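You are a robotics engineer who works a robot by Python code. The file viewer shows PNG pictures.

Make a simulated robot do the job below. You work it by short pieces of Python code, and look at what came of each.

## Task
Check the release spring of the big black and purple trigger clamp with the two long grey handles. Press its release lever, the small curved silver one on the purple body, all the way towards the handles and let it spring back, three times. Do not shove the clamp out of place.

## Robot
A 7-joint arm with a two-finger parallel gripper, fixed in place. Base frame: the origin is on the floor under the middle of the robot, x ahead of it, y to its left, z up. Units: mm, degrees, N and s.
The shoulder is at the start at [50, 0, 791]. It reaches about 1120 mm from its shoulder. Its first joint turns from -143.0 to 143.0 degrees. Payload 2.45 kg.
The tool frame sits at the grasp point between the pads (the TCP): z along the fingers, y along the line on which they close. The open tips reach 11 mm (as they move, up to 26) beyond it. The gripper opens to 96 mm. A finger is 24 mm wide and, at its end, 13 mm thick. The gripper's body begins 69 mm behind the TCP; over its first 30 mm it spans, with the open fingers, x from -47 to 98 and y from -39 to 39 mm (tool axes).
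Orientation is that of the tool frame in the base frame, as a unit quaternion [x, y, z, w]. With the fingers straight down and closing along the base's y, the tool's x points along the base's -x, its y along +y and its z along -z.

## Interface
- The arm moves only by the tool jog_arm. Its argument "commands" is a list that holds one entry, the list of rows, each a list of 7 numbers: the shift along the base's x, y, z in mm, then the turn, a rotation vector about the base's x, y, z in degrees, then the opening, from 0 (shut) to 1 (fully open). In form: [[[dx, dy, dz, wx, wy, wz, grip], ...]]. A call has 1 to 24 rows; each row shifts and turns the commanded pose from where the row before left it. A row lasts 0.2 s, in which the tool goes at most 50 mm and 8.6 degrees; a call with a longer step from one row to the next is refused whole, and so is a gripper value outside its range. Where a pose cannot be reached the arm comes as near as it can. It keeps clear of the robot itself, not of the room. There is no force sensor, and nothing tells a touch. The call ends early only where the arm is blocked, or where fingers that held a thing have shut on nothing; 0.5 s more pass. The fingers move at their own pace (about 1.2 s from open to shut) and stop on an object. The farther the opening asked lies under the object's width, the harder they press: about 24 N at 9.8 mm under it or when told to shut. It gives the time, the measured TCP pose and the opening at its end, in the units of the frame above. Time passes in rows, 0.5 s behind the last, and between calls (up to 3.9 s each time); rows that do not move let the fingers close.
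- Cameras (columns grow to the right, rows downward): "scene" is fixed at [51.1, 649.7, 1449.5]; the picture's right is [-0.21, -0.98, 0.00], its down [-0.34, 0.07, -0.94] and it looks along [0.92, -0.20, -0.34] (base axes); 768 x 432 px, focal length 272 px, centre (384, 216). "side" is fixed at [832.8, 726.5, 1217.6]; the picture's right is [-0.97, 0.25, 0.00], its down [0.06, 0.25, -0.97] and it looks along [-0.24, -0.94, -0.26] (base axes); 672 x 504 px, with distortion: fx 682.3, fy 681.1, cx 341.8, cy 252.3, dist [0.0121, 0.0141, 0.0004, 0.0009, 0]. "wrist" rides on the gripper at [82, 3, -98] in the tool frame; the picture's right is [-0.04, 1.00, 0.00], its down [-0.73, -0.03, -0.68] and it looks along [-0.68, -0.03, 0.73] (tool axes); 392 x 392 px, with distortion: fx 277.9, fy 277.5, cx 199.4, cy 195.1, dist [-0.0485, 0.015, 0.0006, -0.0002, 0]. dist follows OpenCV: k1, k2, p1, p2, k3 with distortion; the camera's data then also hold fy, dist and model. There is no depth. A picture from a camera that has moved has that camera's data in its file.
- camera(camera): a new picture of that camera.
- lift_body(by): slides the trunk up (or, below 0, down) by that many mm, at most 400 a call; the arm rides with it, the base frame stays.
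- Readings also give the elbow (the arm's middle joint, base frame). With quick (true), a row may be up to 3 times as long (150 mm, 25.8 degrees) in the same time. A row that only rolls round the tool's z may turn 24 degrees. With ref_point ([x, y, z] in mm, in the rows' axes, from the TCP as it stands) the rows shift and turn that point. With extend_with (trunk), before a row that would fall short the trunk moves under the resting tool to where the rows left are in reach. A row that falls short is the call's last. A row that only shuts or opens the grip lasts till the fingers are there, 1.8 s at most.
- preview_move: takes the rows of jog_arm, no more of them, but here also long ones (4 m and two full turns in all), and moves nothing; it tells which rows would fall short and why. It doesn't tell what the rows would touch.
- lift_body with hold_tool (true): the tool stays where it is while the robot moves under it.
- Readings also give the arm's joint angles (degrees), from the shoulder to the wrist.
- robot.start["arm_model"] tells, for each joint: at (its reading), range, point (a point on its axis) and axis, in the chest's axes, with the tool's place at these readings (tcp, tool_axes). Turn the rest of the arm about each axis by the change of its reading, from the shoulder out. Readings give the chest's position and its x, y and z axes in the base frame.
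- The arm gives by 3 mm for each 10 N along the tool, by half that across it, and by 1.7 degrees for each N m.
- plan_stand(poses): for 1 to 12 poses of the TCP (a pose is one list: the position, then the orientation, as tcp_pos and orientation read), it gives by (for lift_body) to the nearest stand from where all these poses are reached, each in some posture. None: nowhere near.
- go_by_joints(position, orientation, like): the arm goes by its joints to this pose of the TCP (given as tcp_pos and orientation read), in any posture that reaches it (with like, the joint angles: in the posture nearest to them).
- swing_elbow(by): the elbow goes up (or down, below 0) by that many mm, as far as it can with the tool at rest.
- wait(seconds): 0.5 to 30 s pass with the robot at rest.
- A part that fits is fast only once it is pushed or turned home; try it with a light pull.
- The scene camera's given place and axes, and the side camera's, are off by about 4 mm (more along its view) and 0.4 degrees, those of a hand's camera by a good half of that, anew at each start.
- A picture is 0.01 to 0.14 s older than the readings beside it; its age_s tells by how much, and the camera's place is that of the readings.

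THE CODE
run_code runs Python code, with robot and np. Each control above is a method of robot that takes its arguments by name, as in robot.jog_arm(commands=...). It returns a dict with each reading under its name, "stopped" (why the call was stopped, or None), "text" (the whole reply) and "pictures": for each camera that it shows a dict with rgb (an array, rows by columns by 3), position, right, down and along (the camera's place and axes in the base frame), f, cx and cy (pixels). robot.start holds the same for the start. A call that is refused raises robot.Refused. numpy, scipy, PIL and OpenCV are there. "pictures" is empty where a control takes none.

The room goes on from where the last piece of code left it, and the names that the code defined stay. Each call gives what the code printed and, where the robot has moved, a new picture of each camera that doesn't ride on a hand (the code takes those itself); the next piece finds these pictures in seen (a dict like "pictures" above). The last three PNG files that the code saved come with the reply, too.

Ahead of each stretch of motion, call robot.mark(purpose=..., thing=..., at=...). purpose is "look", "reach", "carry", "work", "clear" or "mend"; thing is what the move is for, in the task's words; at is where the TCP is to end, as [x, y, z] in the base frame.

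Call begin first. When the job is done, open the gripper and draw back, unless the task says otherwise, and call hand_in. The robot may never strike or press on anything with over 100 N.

Request:
begin()

```text
The code runs in /workdir/runs/start0.
time_s: 0.0
tcp_pos: [478.3, -17.8, 1153.0]
orientation: [0.001, 1.0, 0.0, 0.0]
opening: 96.1
joint angles: [2.9, 4.8, -0.2, 12.4, 0.4, 38.7, -2.6]
elbow: [250.0, -9.2, 1376.7]
trunk travel left (down, up): [-451.0, 189.0]
chest position: [0.5, -0.6, 876.8]
chest axes: [[1.0, -0.0002, 0.0], [0.0002, 1.0, -0.0001], [0.0, 0.0001, 1.0]]
at 0 s; pictures: scene, side
```

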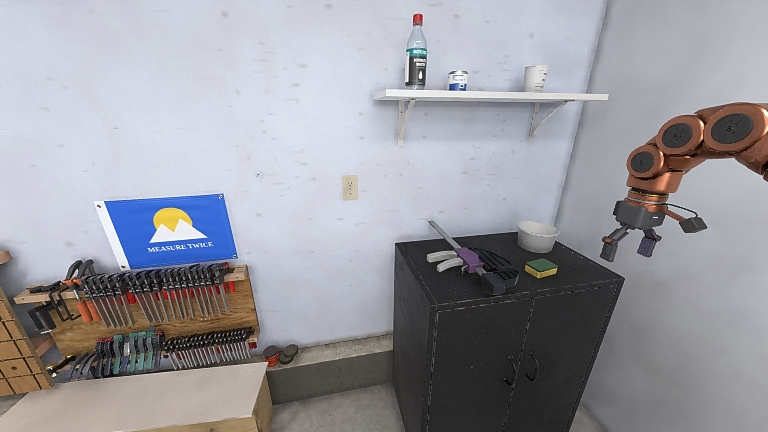

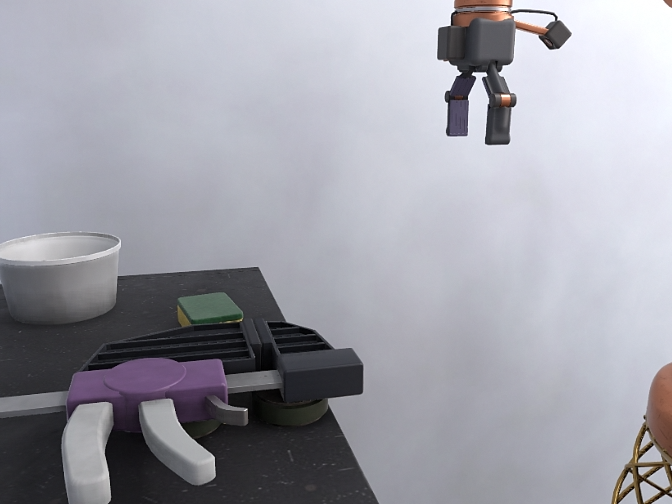

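```python
from PIL import Image
import cv2
print(robot.start.keys())
print(robot.start['text'])
print(robot.start['arm_model'])
P=robot.start['pictures']
for k,v in P.items():
    print(k,{a:b for a,b in v.items() if a!='rgb'})
def crop(p,box,s,name):
    im=Image.fromarray(p['rgb']).crop(box)
    im=im.resize((im.width*s,im.height*s),Image.BICUBIC); im.save(name)
crop(P['scene'],(400,200,580,320),6,'a.png')
crop(P['side'],(0,290,400,504),3,'b.png')
w=robot.camera(camera='wrist')
print({a:b for a,b in w['pictures']['wrist'].items() if a!='rgb'})
crop(w['pictures']['wrist'],(0,0,392,392),2,'c.png')
```

```text
dict_keys(['stopped', 'text', 'time_s', 'tcp_pos', 'orientation', 'opening', 'joint angles', 'elbow', 'trunk travel left (down, up)', 'chest position', 'chest axes', 'pictures', 'arm_model'])
time_s: 0.0
tcp_pos: [478.3, -17.8, 1153.0]
orientation: [0.001, 1.0, 0.0, 0.0]
opening: 96.1
joint angles: [2.9, 4.8, -0.2, 12.4, 0.4, 38.7, -2.6]
elbow: [250.0, -9.2, 1376.7]
trunk travel left (down, up): [-451.0, 189.0]
chest position: [0.5, -0.6, 876.8]
chest axes: [[1.0, -0.0002, 0.0], [0.0002, 1.0, -0.0001], [0.0, 0.0001, 1.0]]
{'at': [2.85, 4.76, -0.18, 12.42, 0.4, 38.68, -2.58], 'range': [[-141.0, 141.0], [-24.0, 37.0], [-36.0, 36.0], [-17.0, 37.0], [-164.0, 164.0], [-39.0, 39.0], [-172.0, 172.0]], 'point': [[50.0, -0.1, -84.9], [67.3, -0.9, 138.3], [101.7, -2.4, 273.3], [248.7, -8.1, 500.5], [311.3, -11.0, 531.1], [478.2, -18.5, 488.5], [478.2, -18.5, 428.5]], 'axis': [[0.0, 0.0001, -1.0], [0.1492, 2.9963, 0.0003], [1.9357, -0.0963, -0.4937], [0.1926, 3.9953, -0.0245], [0.8977, -0.0406, 0.4387], [0.1353, 2.9969, 0.0004], [-0.0002, 0.0001, -1.0]], 'slides': [False, False, False, False, False, False, False], 'tcp': [478.2, -18.5, 276.9], 'tool_axes': [[-1.0, 0.0001, 0.0002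], [0.0001, 1.0, 0.0001], [-0.0002, 0.0001, -1.0]]}
scene {'position': array([  51.1,  649.7, 1449.5]), 'right': array([-0.2093, -0.9778,  0.    ]), 'down': array([-0.3364,  0.072 , -0.939 ]), 'along': array([ 0.9182, -0.1965, -0.344 ]), 'f': 271.8, 'cx': 384.0, 'cy': 216.0, 'age_s': 0.08}
wrist {'position': array([ 395.8,  -15.3, 1249.9]), 'right': array([4.100e-02, 9.992e-01, 2.000e-04]), 'down': array([ 0.7334, -0.0303,  0.6792]), 'along': array([ 0.6785, -0.0277, -0.7341]), 'f': 277.9, 'cx': 199.4, 'cy': 195.1, 'fy': 277.5, 'dist': array([-0.0485,  0.015 ,  0.0006, -0.0002,  0.    ]), 'model': 'radial', 'age_s': 0.034}
side {'position': array([ 832.8,  726.5, 1217.6]), 'right': array([-0.9681,  0.2506,  0.    ]), 'down': array([ 0.0642,  0.2481, -0.9666]), 'along': array([-0.2423, -0.9357, -0.2563]), 'f': 682.3, 'cx': 341.8, 'cy': 252.3, 'fy': 681.1, 'dist': array([0.0121, 0.0141, 0.0004, 0.0009, 0.    ]), 'model': 'radial', 'age_s': 0.056}
{'position': array([ 395.8,  -15.3, 1249.9]), 'right': array([4.100e-02, 9.992e-01, 2.000e-04]), 'down': array([ 0.7334, -0.0303,  0.6792]), 'along': array([ 0.6785, -0.0277, -0.7341]), 'f': 277.9, 'cx': 199.4, 'cy': 195.1, 'fy': 277.5, 'dist': array([-0.0485,  0.015 ,  0.0006, -0.0002,  0.    ]), 'model': 'radial', 'age_s': 0.034}
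at 0 s; pictures: a.png, b.png, c.png
```

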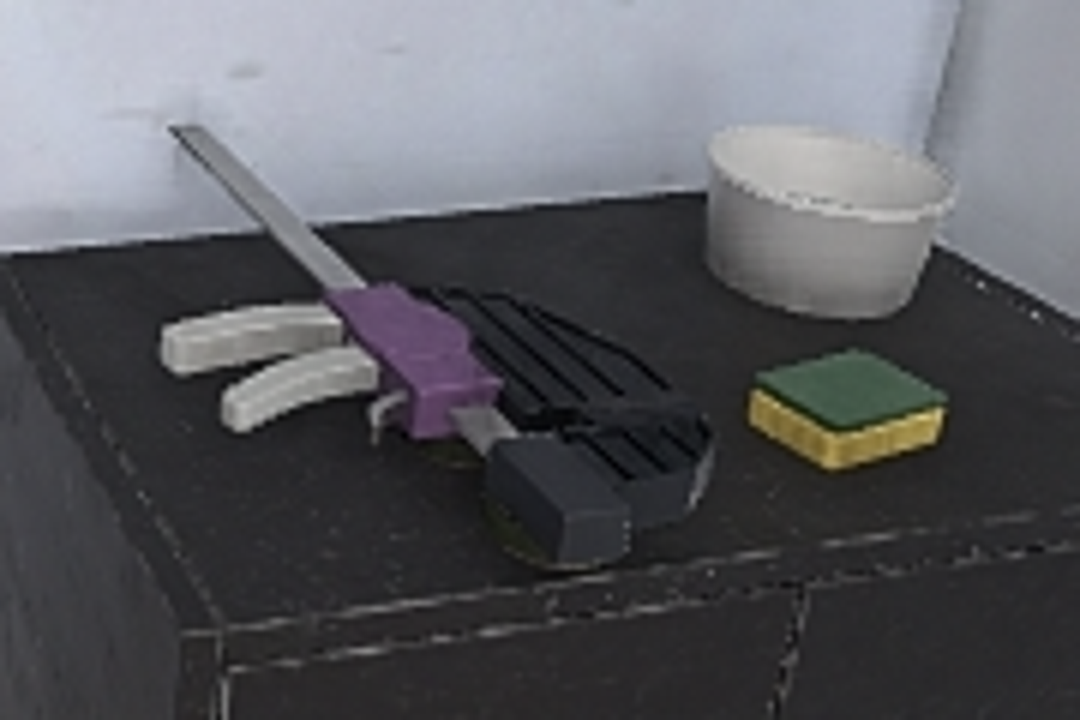

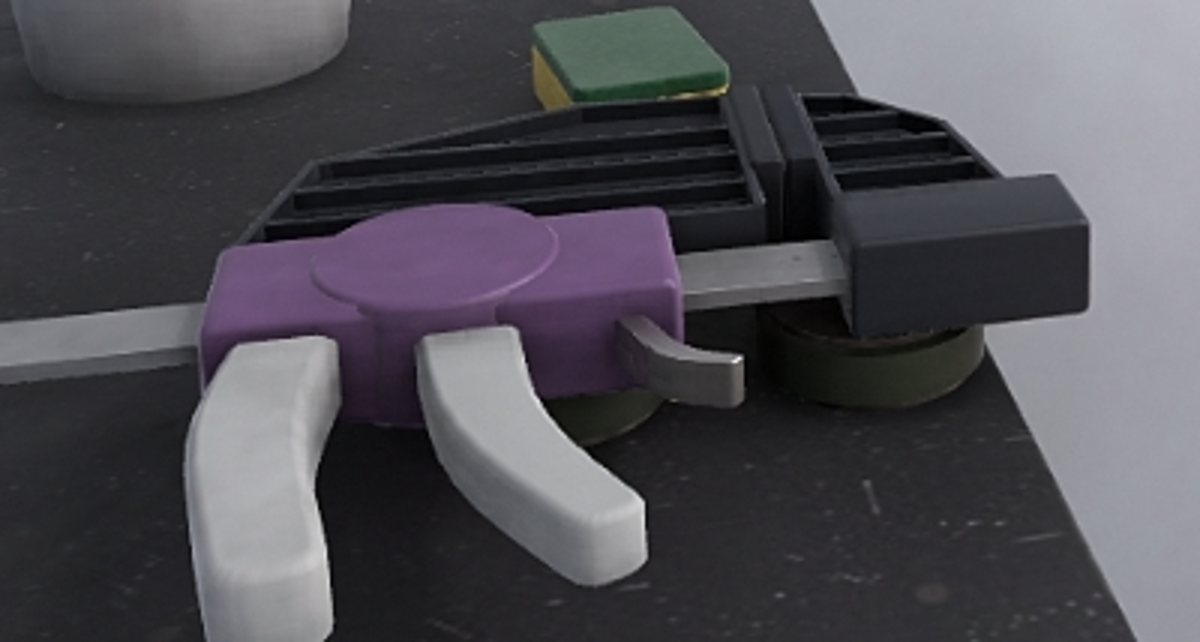

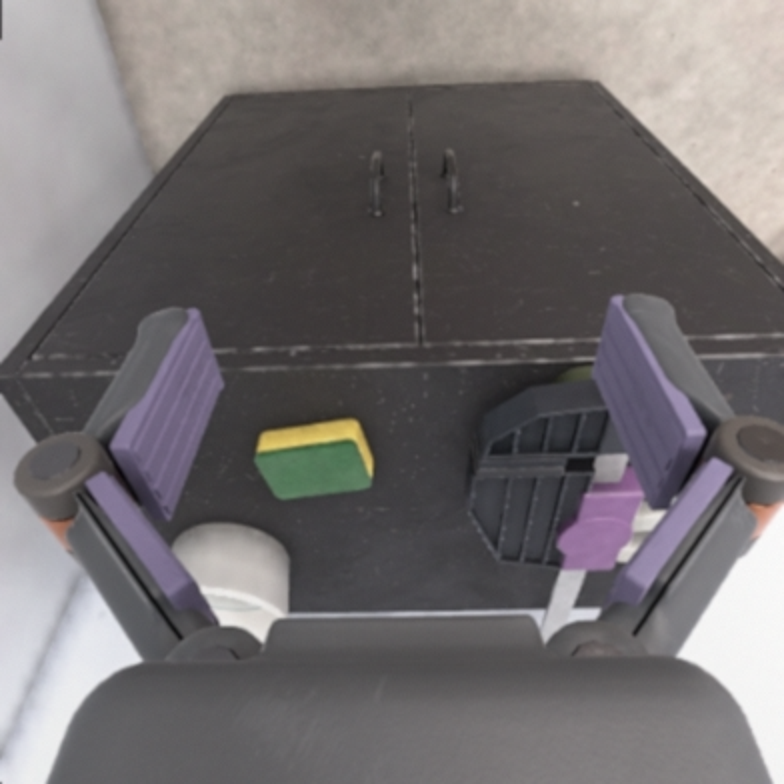

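```python
from scipy.spatial.transform import Rotation as R
from PIL import ImageDraw
def K(p): return np.array([[p['f'],0,p['cx']],[0,p.get('fy',p['f']),p['cy']],[0,0,1.]])
def D(p): return np.array(p.get('dist',np.zeros(5)),float)
def Rm(p): return np.array([p['right'],p['down'],p['along']])
def ray(p,uv):
    n=cv2.undistortPoints(np.array([[uv]],float),K(p),D(p))[0,0]
    d=Rm(p).T@np.array([n[0],n[1],1]); return np.array(p['position']),d/np.linalg.norm(d)
def proj(p,X):
    X=np.atleast_2d(np.array(X,float)); c=(X-p['position'])@Rm(p).T
    return cv2.projectPoints(c,np.zeros(3),np.zeros(3),K(p),D(p))[0][:,0]
def tri(*obs):
    A=np.zeros((3,3));b=np.zeros(3)
    for p,uv in obs:
        o,d=ray(p,uv);M=np.eye(3)-np.outer(d,d);A+=M;b+=M@o
    X=np.linalg.solve(A,b)
    return X.round(1),[ (proj(p,X)[0]-uv).round(1) for p,uv in obs]
def onz(p,uv,z):
    o,d=ray(p,uv);return o+d*(z-o[2])/d[2]
def avg(cam,n=6):
    ps=[robot.camera(camera=cam)['pictures'][cam] for i in range(n)]
    p=dict(ps[-1]);p['rgb']=np.mean([q['rgb'].astype(float) for q in ps],0).round().astype(np.uint8);return p
def gcrop(p,box,s,name,step=10,gamma=1.0,pts=None):
    a=(255*(p['rgb']/255.)**gamma).astype(np.uint8)
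    im=Image.fromarray(a).crop(box)
    im=im.resize((im.width*s,im.height*s),Image.BICUBIC)
    d=ImageDraw.Draw(im)
    for u in range(-(-box[0]//step)*step,box[2],step):
        x=(u-box[0]+.5)*s; d.line([(x,0),(x,8)],fill='yellow'); d.text((x+2,8),str(u),fill='yellow')
        for v in range(-(-box[1]//step)*step,box[3],step):
            y=(v-box[1]+.5)*s; d.point([(x,y),(x+1,y),(x,y+1),(x-1,y),(x,y-1)],fill='yellow')
    for v in range(-(-box[1]//step)*step,box[3],step):
        y=(v-box[1]+.5)*s; d.line([(0,y),(8,y)],fill='yellow'); d.text((10,y-5),str(v),fill='yellow')
    if pts is not None:
        for u,v in proj(p,pts):
            x=(u-box[0]+.5)*s;y=(v-box[1]+.5)*s; d.ellipse([x-2,y-2,x+2,y+2],outline='red')
    im.save(name)
S0=avg('side');C0=avg('scene');W0=avg('wrist')
gcrop(S0,(130,340,290,490),7,'a.png',gamma=.8)
gcrop(C0,(420,235,525,300),11,'b.png',step=5,gamma=.8)
gcrop(W0,(225,175,345,325),7,'c.png',gamma=.8)
```

```text
at 0 s; pictures: a.png, b.png, c.png
```

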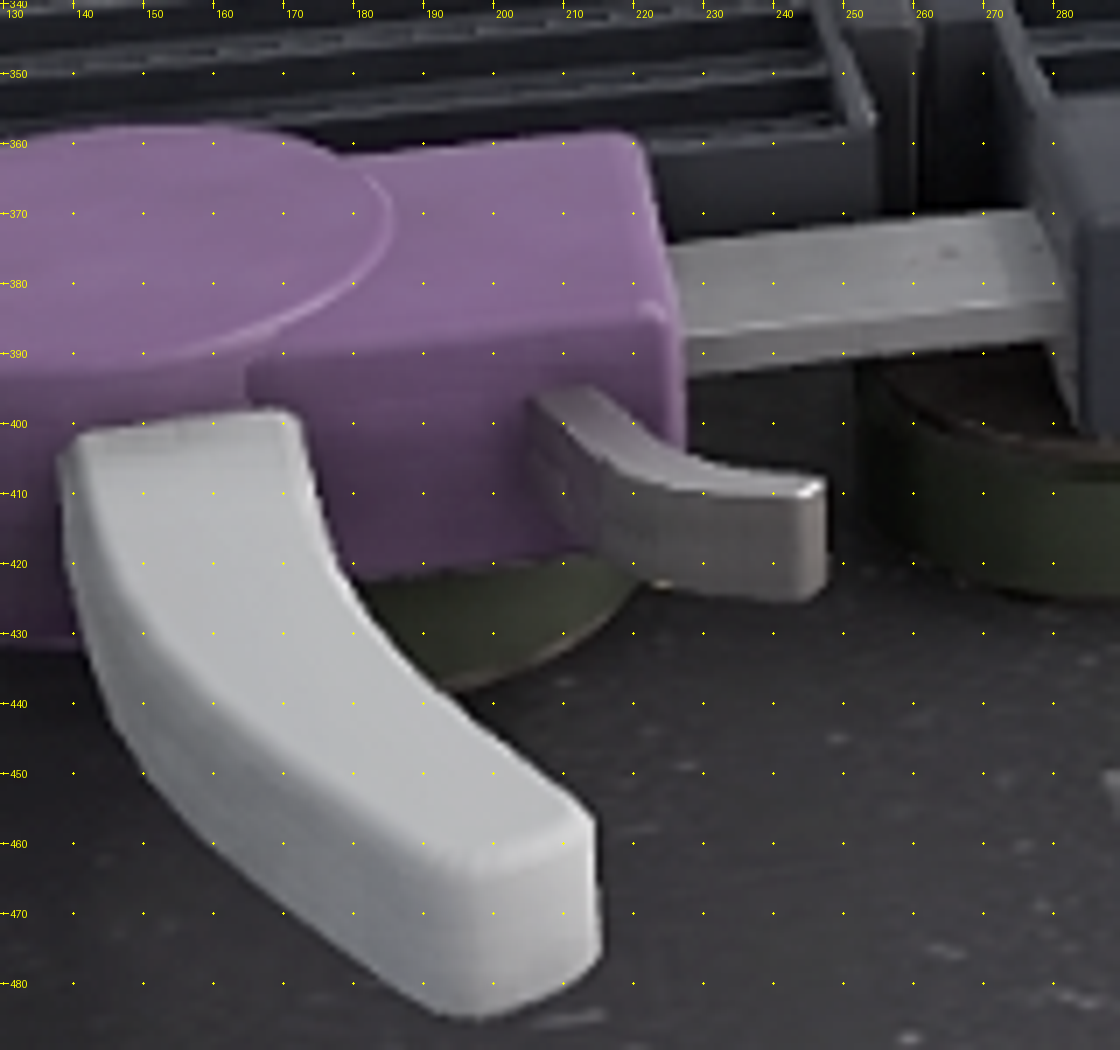

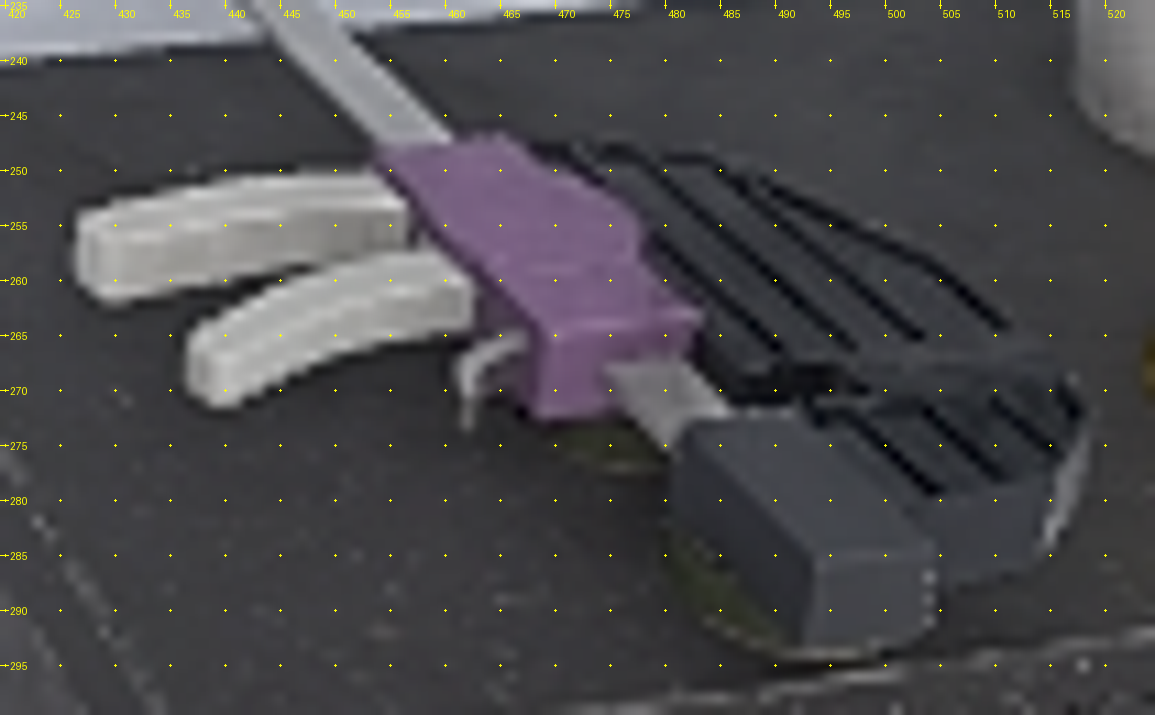

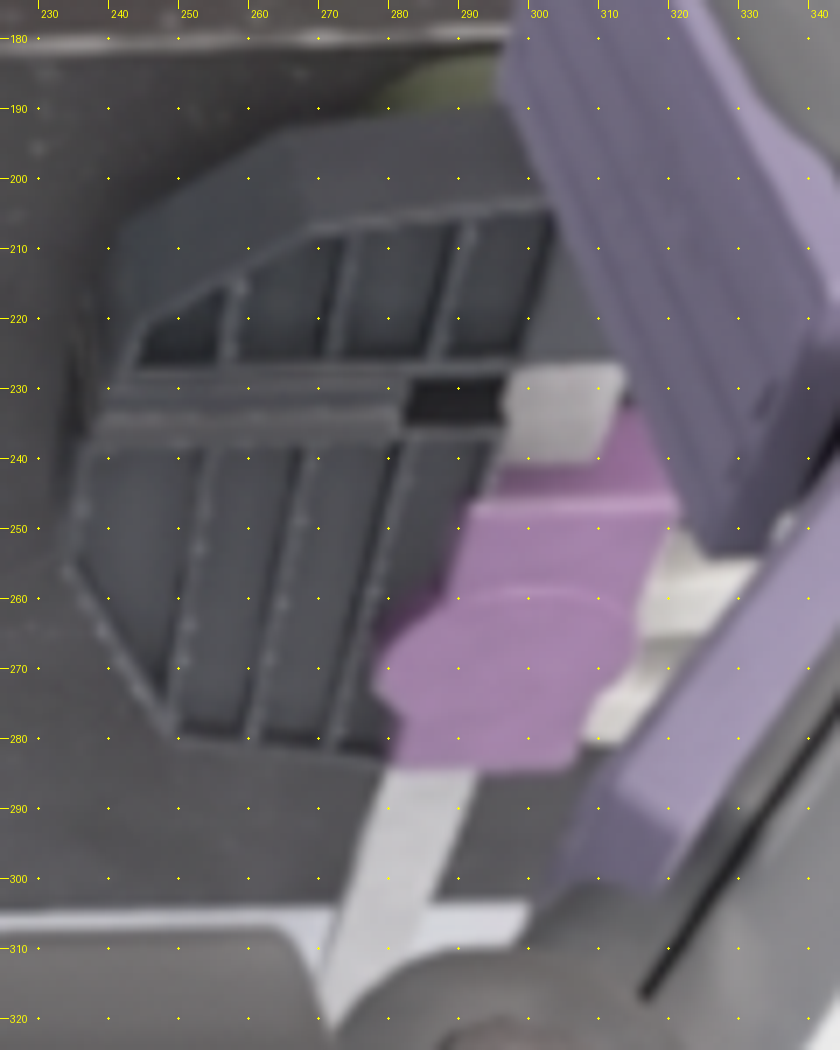

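```python
print('body front +y top',tri((S0,(224.5,384)),(C0,(468.8,264)),(W0,(321.5,246.3))))
print('body front -y top',tri((S0,(220,358.5)),(C0,(483,263)),(W0,(292,247))))
print('body rear +y top',tri((S0,(67,400)),(C0,(453.5,248)),(W0,(306,284.5))))
print('body rear -y top',tri((S0,(73,373)),(C0,(465.5,246.8)),(W0,(279.5,284.5))))
print('lever tip top',tri((S0,(246,409)),(C0,(462,269.5))))
print('lever tip bot',tri((S0,(246,424.5)),(C0,(462,273.7))))
print('lever root top',tri((S0,(210,395.5)),(C0,(466.5,265.3))))
print('handle tip top',tri((S0,(213.5,456.5)),(C0,(439,267))))
print('head',tri((S0,(363,364)),(C0,(493.5,285.5))))
print('head bot',tri((S0,(363,393)),(C0,(492.5,293.5))))
print('cab corner',tri((S0,(259,267)),(C0,(624.5,278)),(W0,(0,187))))
gcrop(S0,(40,300,380,504),4,'a.png',step=20,gamma=.6)
```

```text
body front +y top (array([798.6, 184.8, 961.3]), [array([-3.3, -1.3]), array([0.9, 1.9]), array([1.9, 2.3])])
body front -y top (array([797. , 131.8, 961.4]), [array([-2. , -0.6]), array([0.7, 1.4]), array([1.3, 2. ])])
body rear +y top (array([923.6, 183.9, 962.8]), [array([-3. , -2.1]), array([0.5, 1.3]), array([1. , 1.2])])
body rear -y top (array([925.1, 130.6, 961.5]), [array([-2.8, -0.6]), array([0.8, 1.3]), array([1.2, 1.8])])
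lever tip top (array([783.3, 222.6, 957.2]), [array([-1.4, -3.7]), array([-0.4,  0.9])])
lever tip bot (array([783.3, 220.6, 941.4]), [array([-1. , -2.7]), array([-0.3,  0.6])])
lever root top (array([809.4, 191.4, 956. ]), [array([-0.8, -2.2]), array([-0.2,  0.5])])
handle tip top (array([813.7, 293. , 959.5]), [array([-1. , -2.6]), array([-0.2,  0.5])])
head (array([671.3, 175.9, 962.7]), [array([-1. , -2.3]), array([-0.3,  0.7])])
head bot (array([671. , 175.2, 933.6]), [array([-1. , -2.5]), array([-0.3,  0.7])])
cab corner (array([ 690.6, -370.4,  901.1]), [array([0.8, 0. ]), array([-0.1,  1. ]), array([-0.7,  2.4])])
at 0 s; pictures: a.png
```

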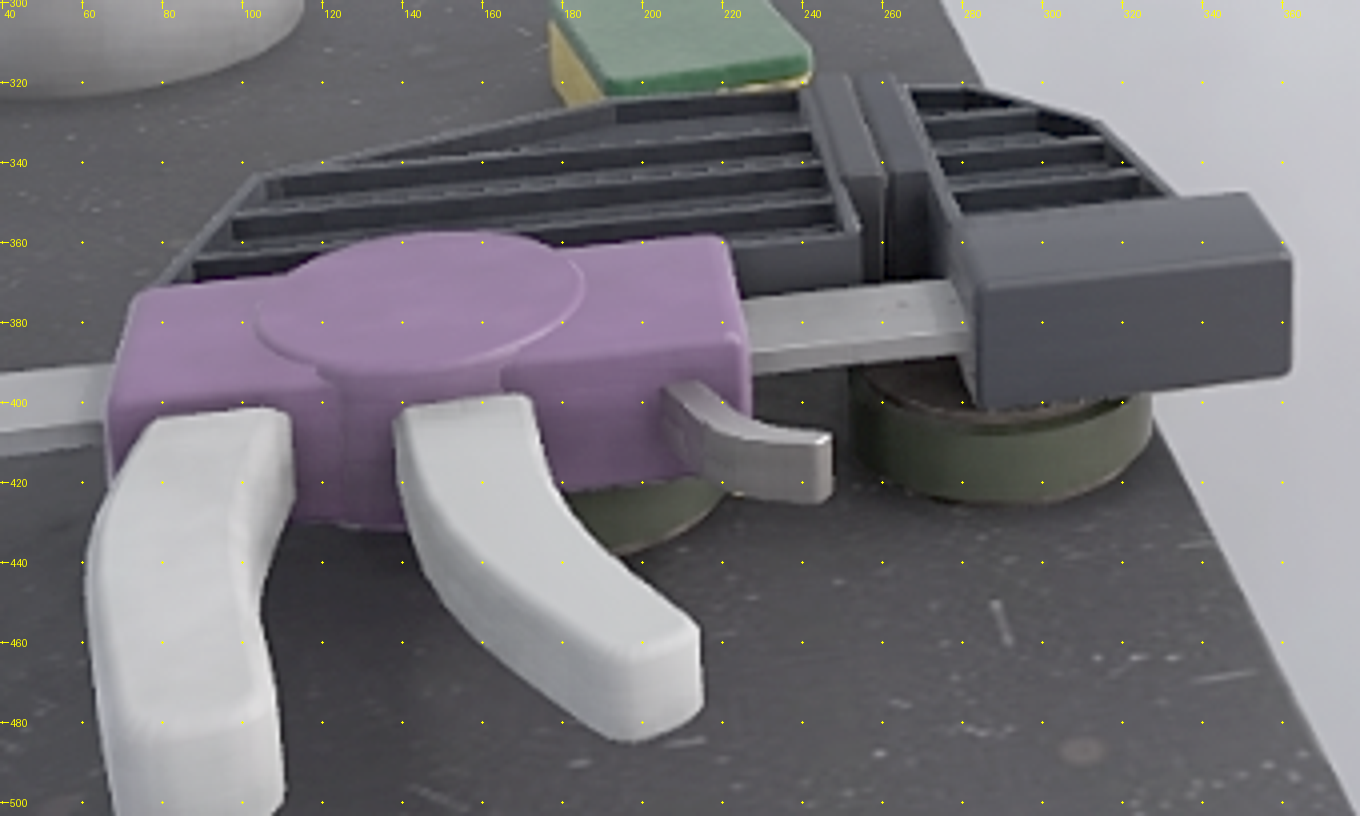

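```python
def top(p,z,name,xr=(740,940),yr=(160,320),s=6,gamma=.7,polys=()):
    xs=np.arange(xr[0],xr[1],1/s);ys=np.arange(yr[1],yr[0],-1/s)
    X,Y=np.meshgrid(xs,ys);Pts=np.stack([X,Y,np.full_like(X,z)],-1).reshape(-1,3)
    c=(Pts-p['position'])@Rm(p).T;x=c[:,0]/c[:,2];y=c[:,1]/c[:,2];r2=x*x+y*y;k=D(p);Km=K(p)
    f=1+k[0]*r2+k[1]*r2**2
    u=(x*f+2*k[2]*x*y+k[3]*(r2+2*x*x))*Km[0,0]+Km[0,2];v=(y*f+k[2]*(r2+2*y*y)+2*k[3]*x*y)*Km[1,1]+Km[1,2]
    a=cv2.remap(p['rgb'],u.reshape(X.shape).astype('f4'),v.reshape(X.shape).astype('f4'),cv2.INTER_CUBIC)
    im=Image.fromarray((255*(a/255.)**gamma).astype(np.uint8));d=ImageDraw.Draw(im)
    for x in range(xr[0],xr[1],10):
        d.text(((x-xr[0])*s+2,2),str(x),fill='yellow')
        for y in range(yr[0],yr[1],10):
            px,py=(x-xr[0])*s,(yr[1]-y)*s;d.ellipse([px-1,py-1,px+1,py+1],fill='yellow')
    for y in range(yr[0],yr[1],10): d.text((2,(yr[1]-y)*s-12),str(y),fill='yellow')
    for pl in polys: d.line([((q[0]-xr[0])*s,(yr[1]-q[1])*s) for q in list(pl)+[pl[0]]],fill='red')
    if name: im.save(name)
    return a
top(S0,954,'a.png')
r0=R.from_quat(robot.start['orientation'])
print(robot.preview_move(commands=[[[820-478.3,235+17.8,1030-1153,0,0,-70,1],[0,0,-75,0,0,0,1]]])['text'])
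gcrop(S0,(420,0,590,160),6,'b.png',gamma=.7)
```

```text
would fall short: row 1, 2 (row 1: joint 6 at its end (1 is at the shoulder); short by 336.0 mm and 54.0 degrees; no clear posture reaches the last pose from here; it does with the tool turned by [10.0, -28.0, 0.0] degrees about the base axes; with extend_with the robot looks for a place from which the rows are in reach)
at 0 s; pictures: scene, side, a.png, b.png
```

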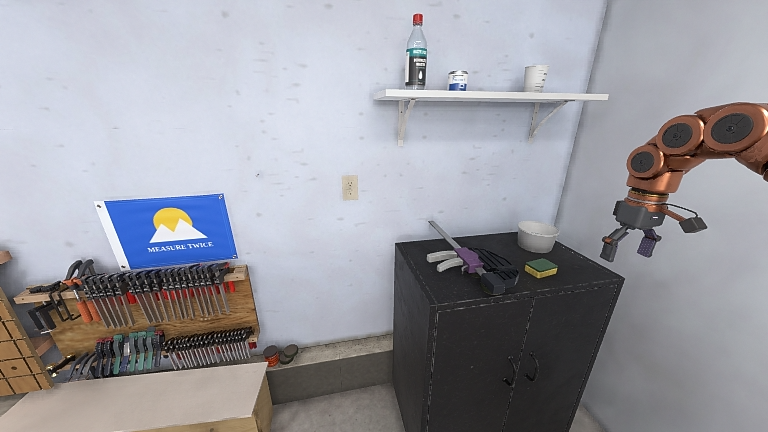

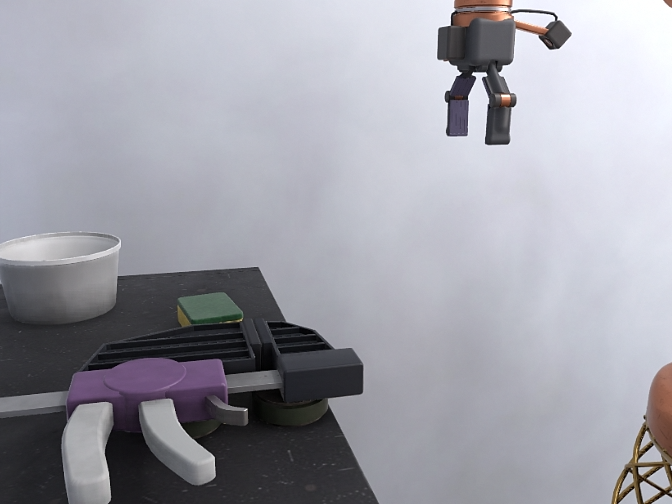

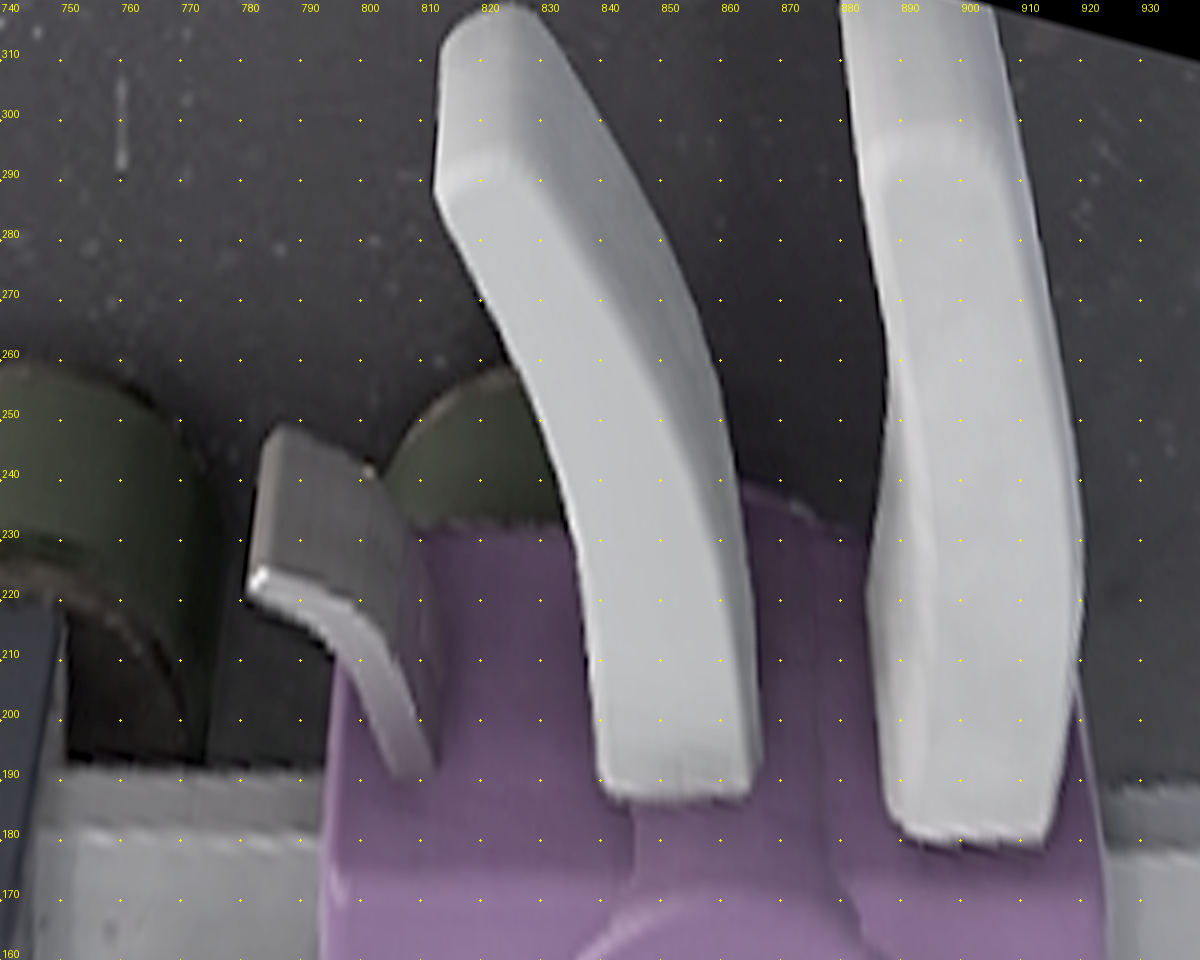

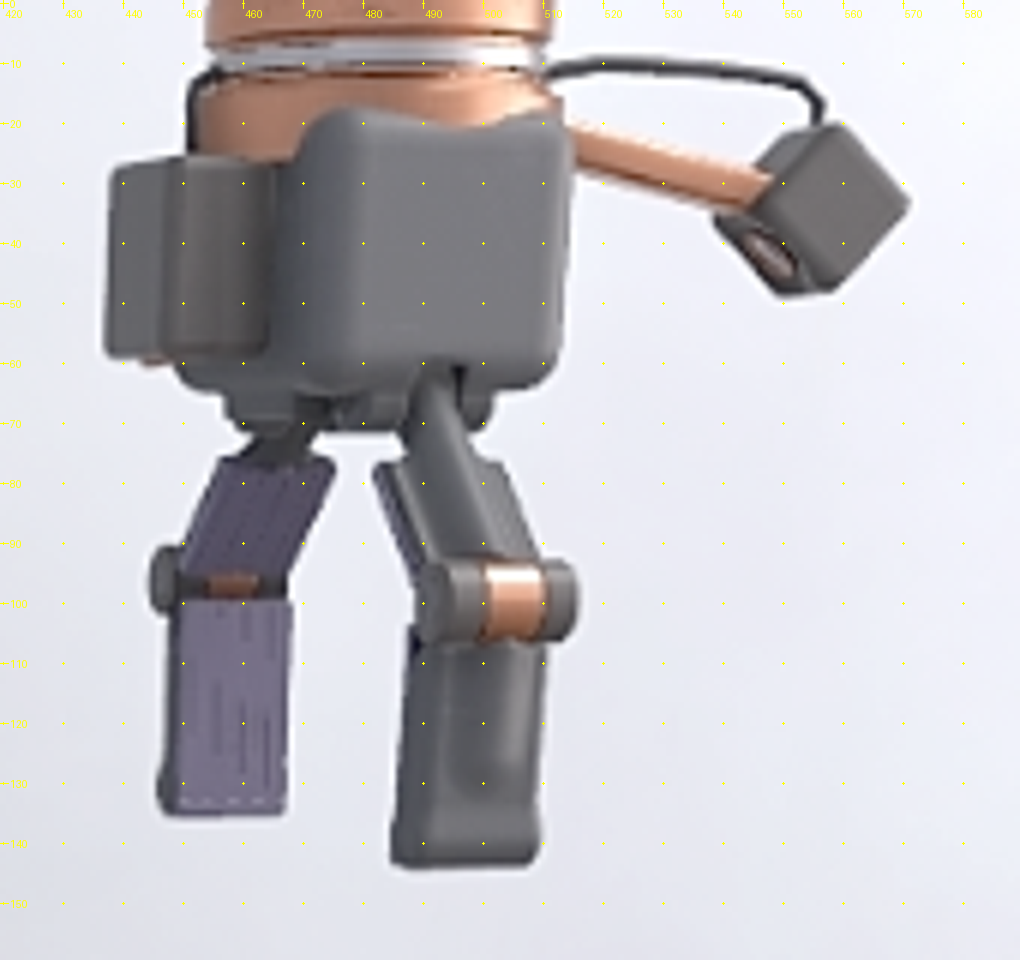

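```python
def ori(ang,tilt=0,roll=0):
    # closing axis (tool y) at heading ang
    r=R.from_euler('z',ang-90,degrees=True)*R.from_quat([0,1,0,0])
    return r*R.from_euler('xy',[tilt,roll],degrees=True)
for tilt in (0,-5,-10,-15):
    o=ori(20,tilt)
    print(tilt,o.as_matrix()[:,2].round(2))
    for zs in ([955],[955,1000],[955,1030]):
        print('  ',zs,robot.plan_stand(poses=[[820,235,z]+list(o.as_quat()) for z in zs])['text'])
```

```text
0 [ 0.  0. -1.]
   [955] by: None
   [955, 1000] by: None
   [955, 1030] by: None
-5 [ 0.08  0.03 -1.  ]
   [955] by: None
   [955, 1000] by: None
   [955, 1030] by: None
-10 [ 0.16  0.06 -0.98]
   [955] by: None
   [955, 1000] by: None
   [955, 1030] by: None
-15 [ 0.24  0.09 -0.97]
   [955] by: None
   [955, 1000] by: None
   [955, 1030] by: None
at 0 s; pictures: scene, side
```

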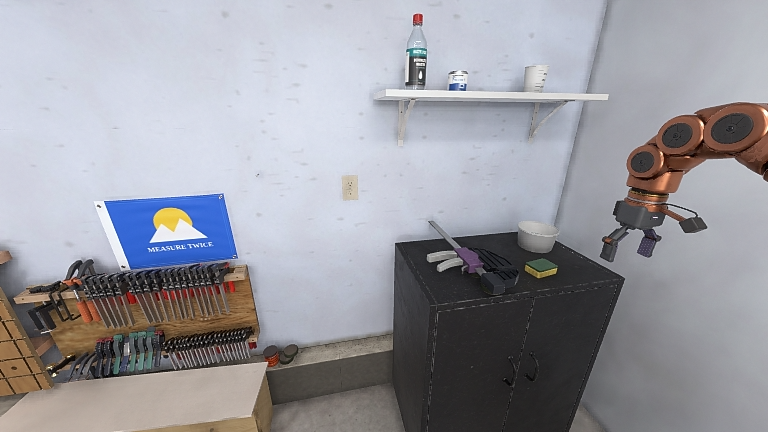

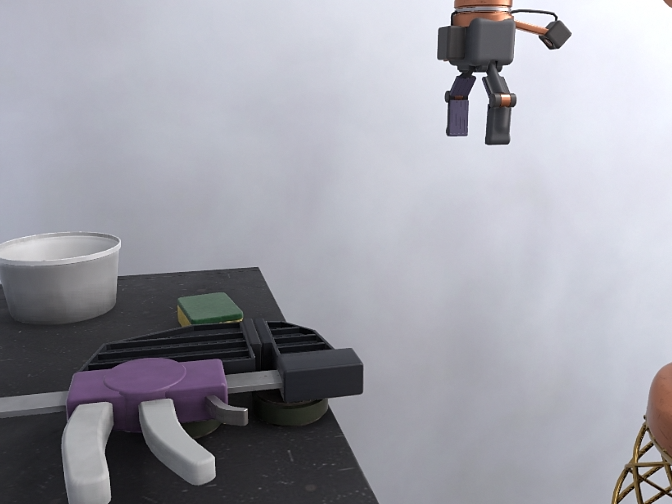

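```python
import time
t=time.time()
for P_ in ([820,235,955],[790,222,960],[765,215,965]):
  for tilt in (-18,-21,-24,-27,-30,-35,-45):
    o=ori(17,tilt)
    print(P_,tilt,robot.plan_stand(poses=[P_+list(o.as_quat())])['text'])
print(time.time()-t)
```

```text
[820, 235, 955] -18 by: 100.0
[820, 235, 955] -21 by: 100.0
[820, 235, 955] -24 by: 100.0
[820, 235, 955] -27 by: 100.0
[820, 235, 955] -30 by: 100.0
[820, 235, 955] -35 by: 100.0
[820, 235, 955] -45 by: 0.0
[790, 222, 960] -18 by: 100.0
[790, 222, 960] -21 by: 100.0
[790, 222, 960] -24 by: 100.0
[790, 222, 960] -27 by: 100.0
[790, 222, 960] -30 by: 100.0
[790, 222, 960] -35 by: 100.0
[790, 222, 960] -45 by: 0.0
[765, 215, 965] -18 by: 100.0
[765, 215, 965] -21 by: 100.0
[765, 215, 965] -24 by: 100.0
[765, 215, 965] -27 by: 100.0
[765, 215, 965] -30 by: 0.0
[765, 215, 965] -35 by: 0.0
[765, 215, 965] -45 by: 0.0
2.679475784301758
at 0 s; pictures: scene, side
```

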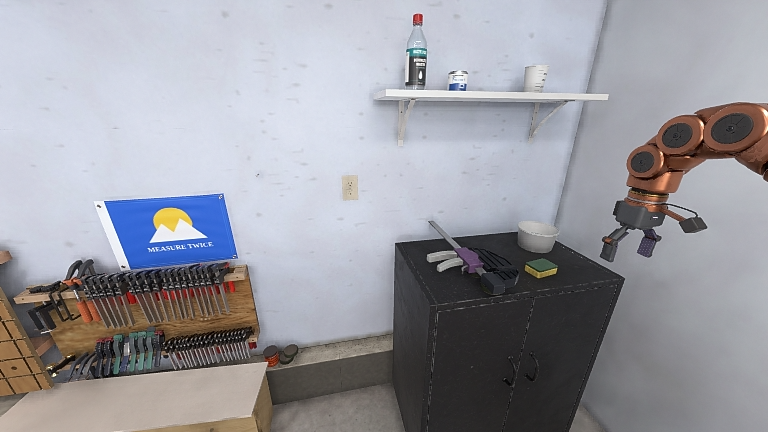

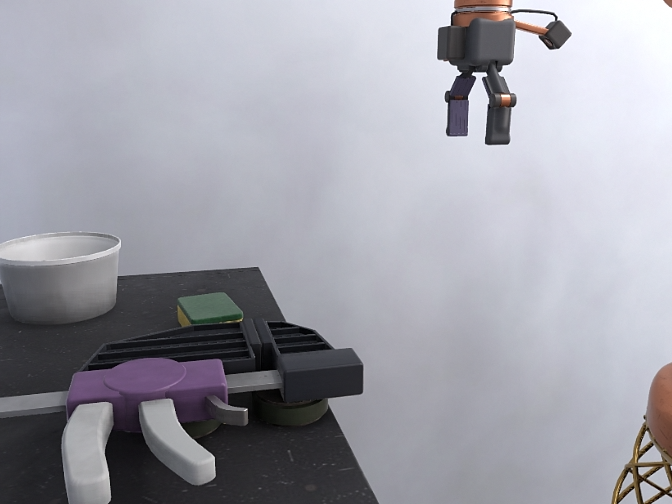

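```python
p0=np.array(robot.start['tcp_pos'])
def rows_to(pa,ra,pb,rb,g=1):
    return list(np.array(pb,float)-pa)+list((rb*ra.inv()).as_rotvec(degrees=True))+[g]
for lift in (60,100,140,185):
    for tilt in (-12,-15,-18,-21,-24):
        o=ori(17,tilt);pw=np.array([820,235,948.-lift]);ph=pw-60*o.as_matrix()[:,2]
        r=robot.preview_move(commands=[[rows_to(p0,r0,ph,o),rows_to(ph,o,pw,o)]])
        print(lift,tilt,r['text'][:170])
```

```text
60 -12 would fall short: row 1, 2 (row 1: joint 6 at its end (1 is at the shoulder); short by 85.0 mm and 13.0 degrees; no clear posture reaches the last pose from here; it does
60 -15 would fall short: row 1, 2 (row 1: joint 6 at its end (1 is at the shoulder); short by 51.0 mm and 8.0 degrees; the last pose is in reach with the trunk moved by 100.0 mm
60 -18 would fall short: row 1, 2 (row 1: the arm can't take that pose from this posture; short by 13.0 mm and 2.0 degrees; the last pose is in reach with the trunk moved by 50.
60 -21 every row is in reach
60 -24 every row is in reach
100 -12 would fall short: row 1, 2 (row 1: joint 6 at its end (1 is at the shoulder); short by 56.0 mm and 8.0 degrees; no clear posture reaches the last pose from here; it does 
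100 -15 would fall short: row 1, 2 (row 1: the arm can't take that pose from this posture; short by 20.0 mm and 3.0 degrees; the last pose is in reach with the trunk moved by 50.
100 -18 every row is in reach
100 -21 every row is in reach
100 -24 every row is in reach
140 -12 would fall short: row 1, 2 (row 1: the arm can't take that pose from this posture; short by 31.0 mm and 4.0 degrees; no clear posture reaches the last pose from here; it 
140 -15 every row is in reach
140 -18 every row is in reach
140 -21 every row is in reach
140 -24 every row is in reach
185 -12 would fall short: row 1, 2 (row 1: the arm can't take that pose from this posture; short by 11.0 mm and 1.0 degrees; no clear posture reaches the last pose from here; it 
185 -15 every row is in reach
185 -18 every row is in reach
185 -21 every row is in reach
185 -24 every row is in reach
at 0 s; pictures: scene, side
```

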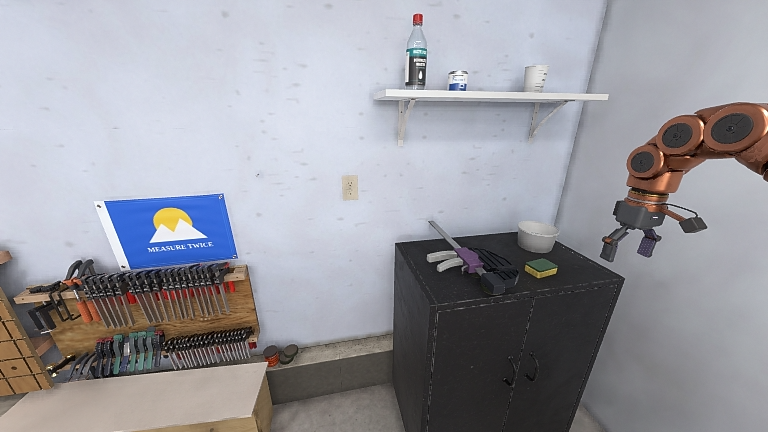

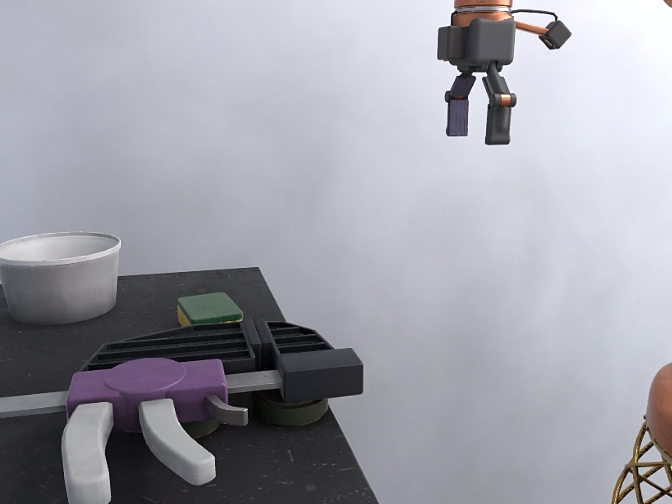

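```python
o=ori(18,-16);pw=np.array([820,235,948.]);ph=pw-65*o.as_matrix()[:,2]
robot.mark(purpose='reach',thing='release lever of the trigger clamp',at=[float(x) for x in ph])
st=robot.lift_body(by=165,hold_tool=True);print(st['text'])
def path(pa,ra,pb,rb,n,g=1,ease=True):
    s=np.linspace(0,1,n+1)
    if ease: s=s*s*(3-2*s)
    full=np.array(rows_to(np.array(pa,float),ra,pb,rb)[:6])
    return [[float(x) for x in full*d]+[g] for d in np.diff(s)]
rows=path(st['tcp_pos'],R.from_quat(st['orientation']),ph,o,15)
pv=robot.preview_move(commands=[rows]);print(pv['text'])
if 'every row' in pv['text']:
    st=robot.jog_arm(commands=[rows]);print(st['text'],ph,o.as_quat())
    W1=avg('wrist');S1=avg('side');C1=avg('scene');st1=st
    gcrop(W1,(0,0,392,392),3,'a.png',step=20,gamma=.8)
```

```text
time_s: 2.9
tcp_pos: [477.8, -18.0, 1151.9]
orientation: [0.001, 1.0, 0.0, -0.001]
opening: 96.1
joint angles: [2.6, 3.4, -0.1, 22.8, 0.2, 26.2, -2.6]
elbow: [264.2, -10.1, 1496.6]
trunk travel left (down, up): [-616.0, 24.0]
chest position: [-0.4, -0.5, 1039.9]
chest axes: [[1.0, 0.0, 0.0], [0.0, 1.0, 0.0], [0.0, 0.0, 1.0]]
every row is in reach
time_s: 6.5
tcp_pos: [803.5, 229.8, 1011.6]
orientation: [0.582, 0.801, 0.112, 0.082]
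opening: 96.1
joint angles: [-3.5, 25.9, -8.7, -1.3, 2.7, 30.4, 93.4]
elbow: [520.8, 123.3, 1239.3]
joints allow a turn about the tool's z of: [90.0, -260.0]
trunk travel left (down, up): [-616.0, 24.0]
chest position: [-0.3, -0.3, 1039.5]
chest axes: [[1.0, 0.0, -0.0001], [0.0, 1.0, -0.0002], [0.0001, 0.0002, 1.0]] [ 802.96046428  229.46351923 1010.48201024] [0.58206497 0.8011437  0.1125934  0.0818039 ]
at 6 s; pictures: scene, side, a.png
```

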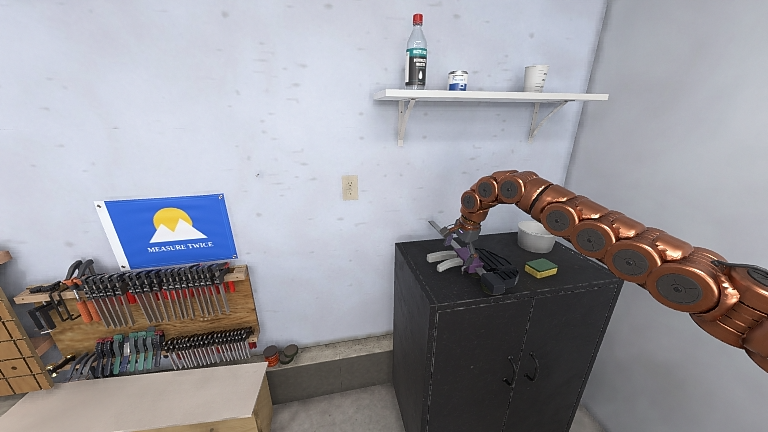

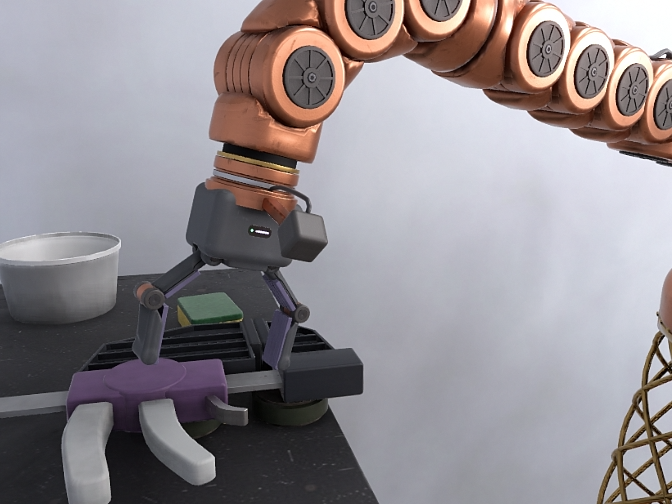

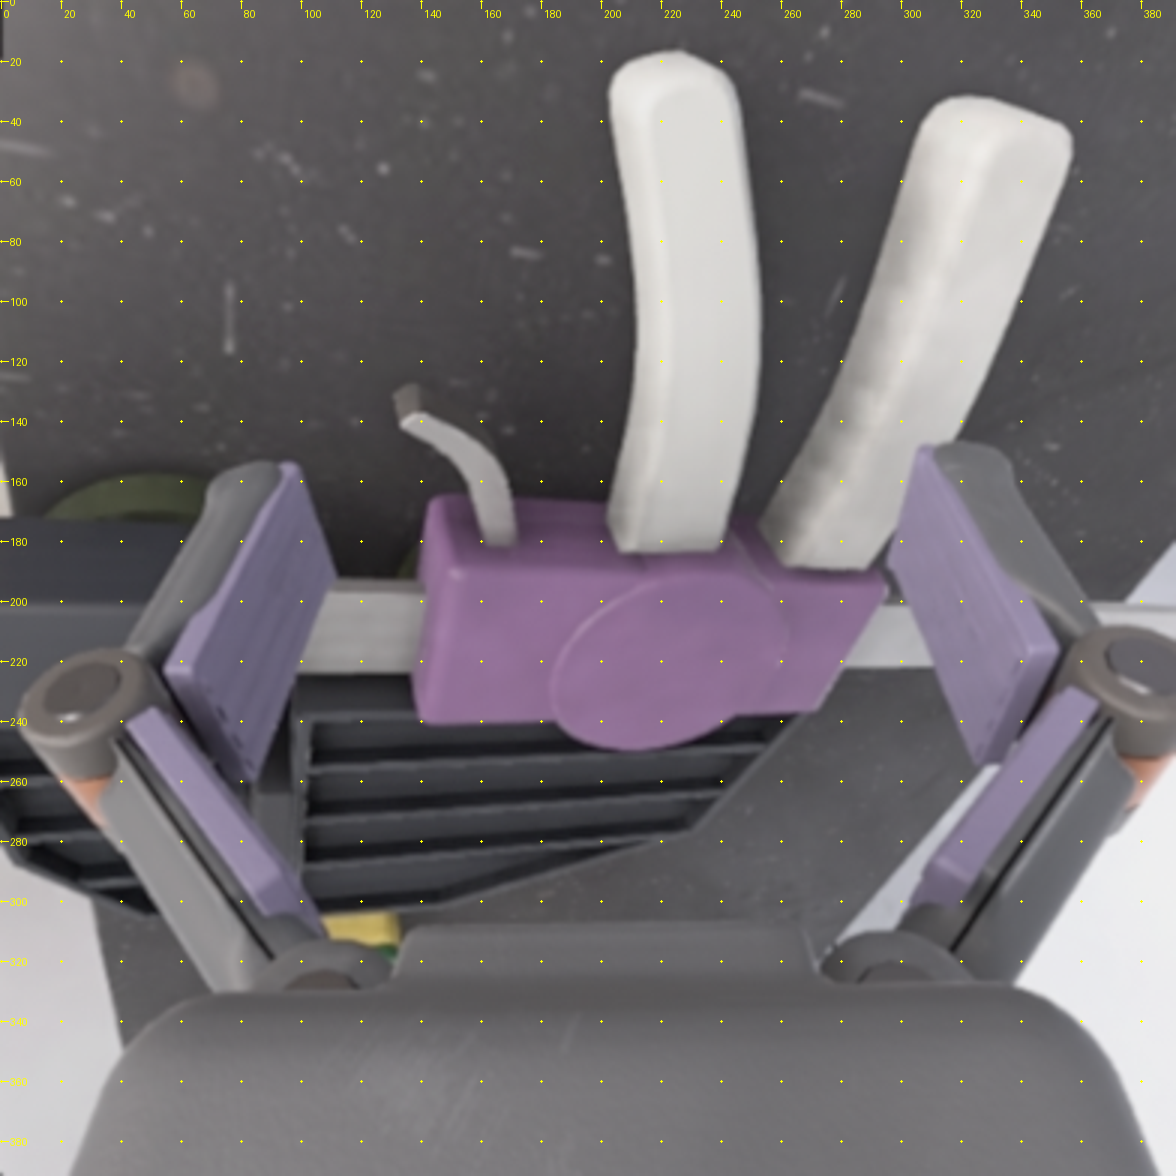

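```python
def T(st,v): return np.array(st['tcp_pos'])+R.from_quat(st['orientation']).apply(v)
fp=np.array([[sx*12,sy*48,11] for sx in(-1,1) for sy in (-1,1)])
print(proj(W1,T(st1,fp)))
gcrop(W1,(80,110,200,250),8,'a.png',step=10,gamma=.8,pts=T(st1,fp))
gcrop(S1,(125,270,325,440),6,'b.png',step=10,gamma=.6,pts=T(st1,fp))
gcrop(S1,(200,385,380,504),7,'c.png',step=10,gamma=.6)
```

```text
[[107.46153961 187.75807836]
 [293.50118246 182.52460503]
 [ 94.02913026 148.86009396]
 [303.41211174 142.16032486]]
at 6 s; pictures: a.png, b.png, c.png
```

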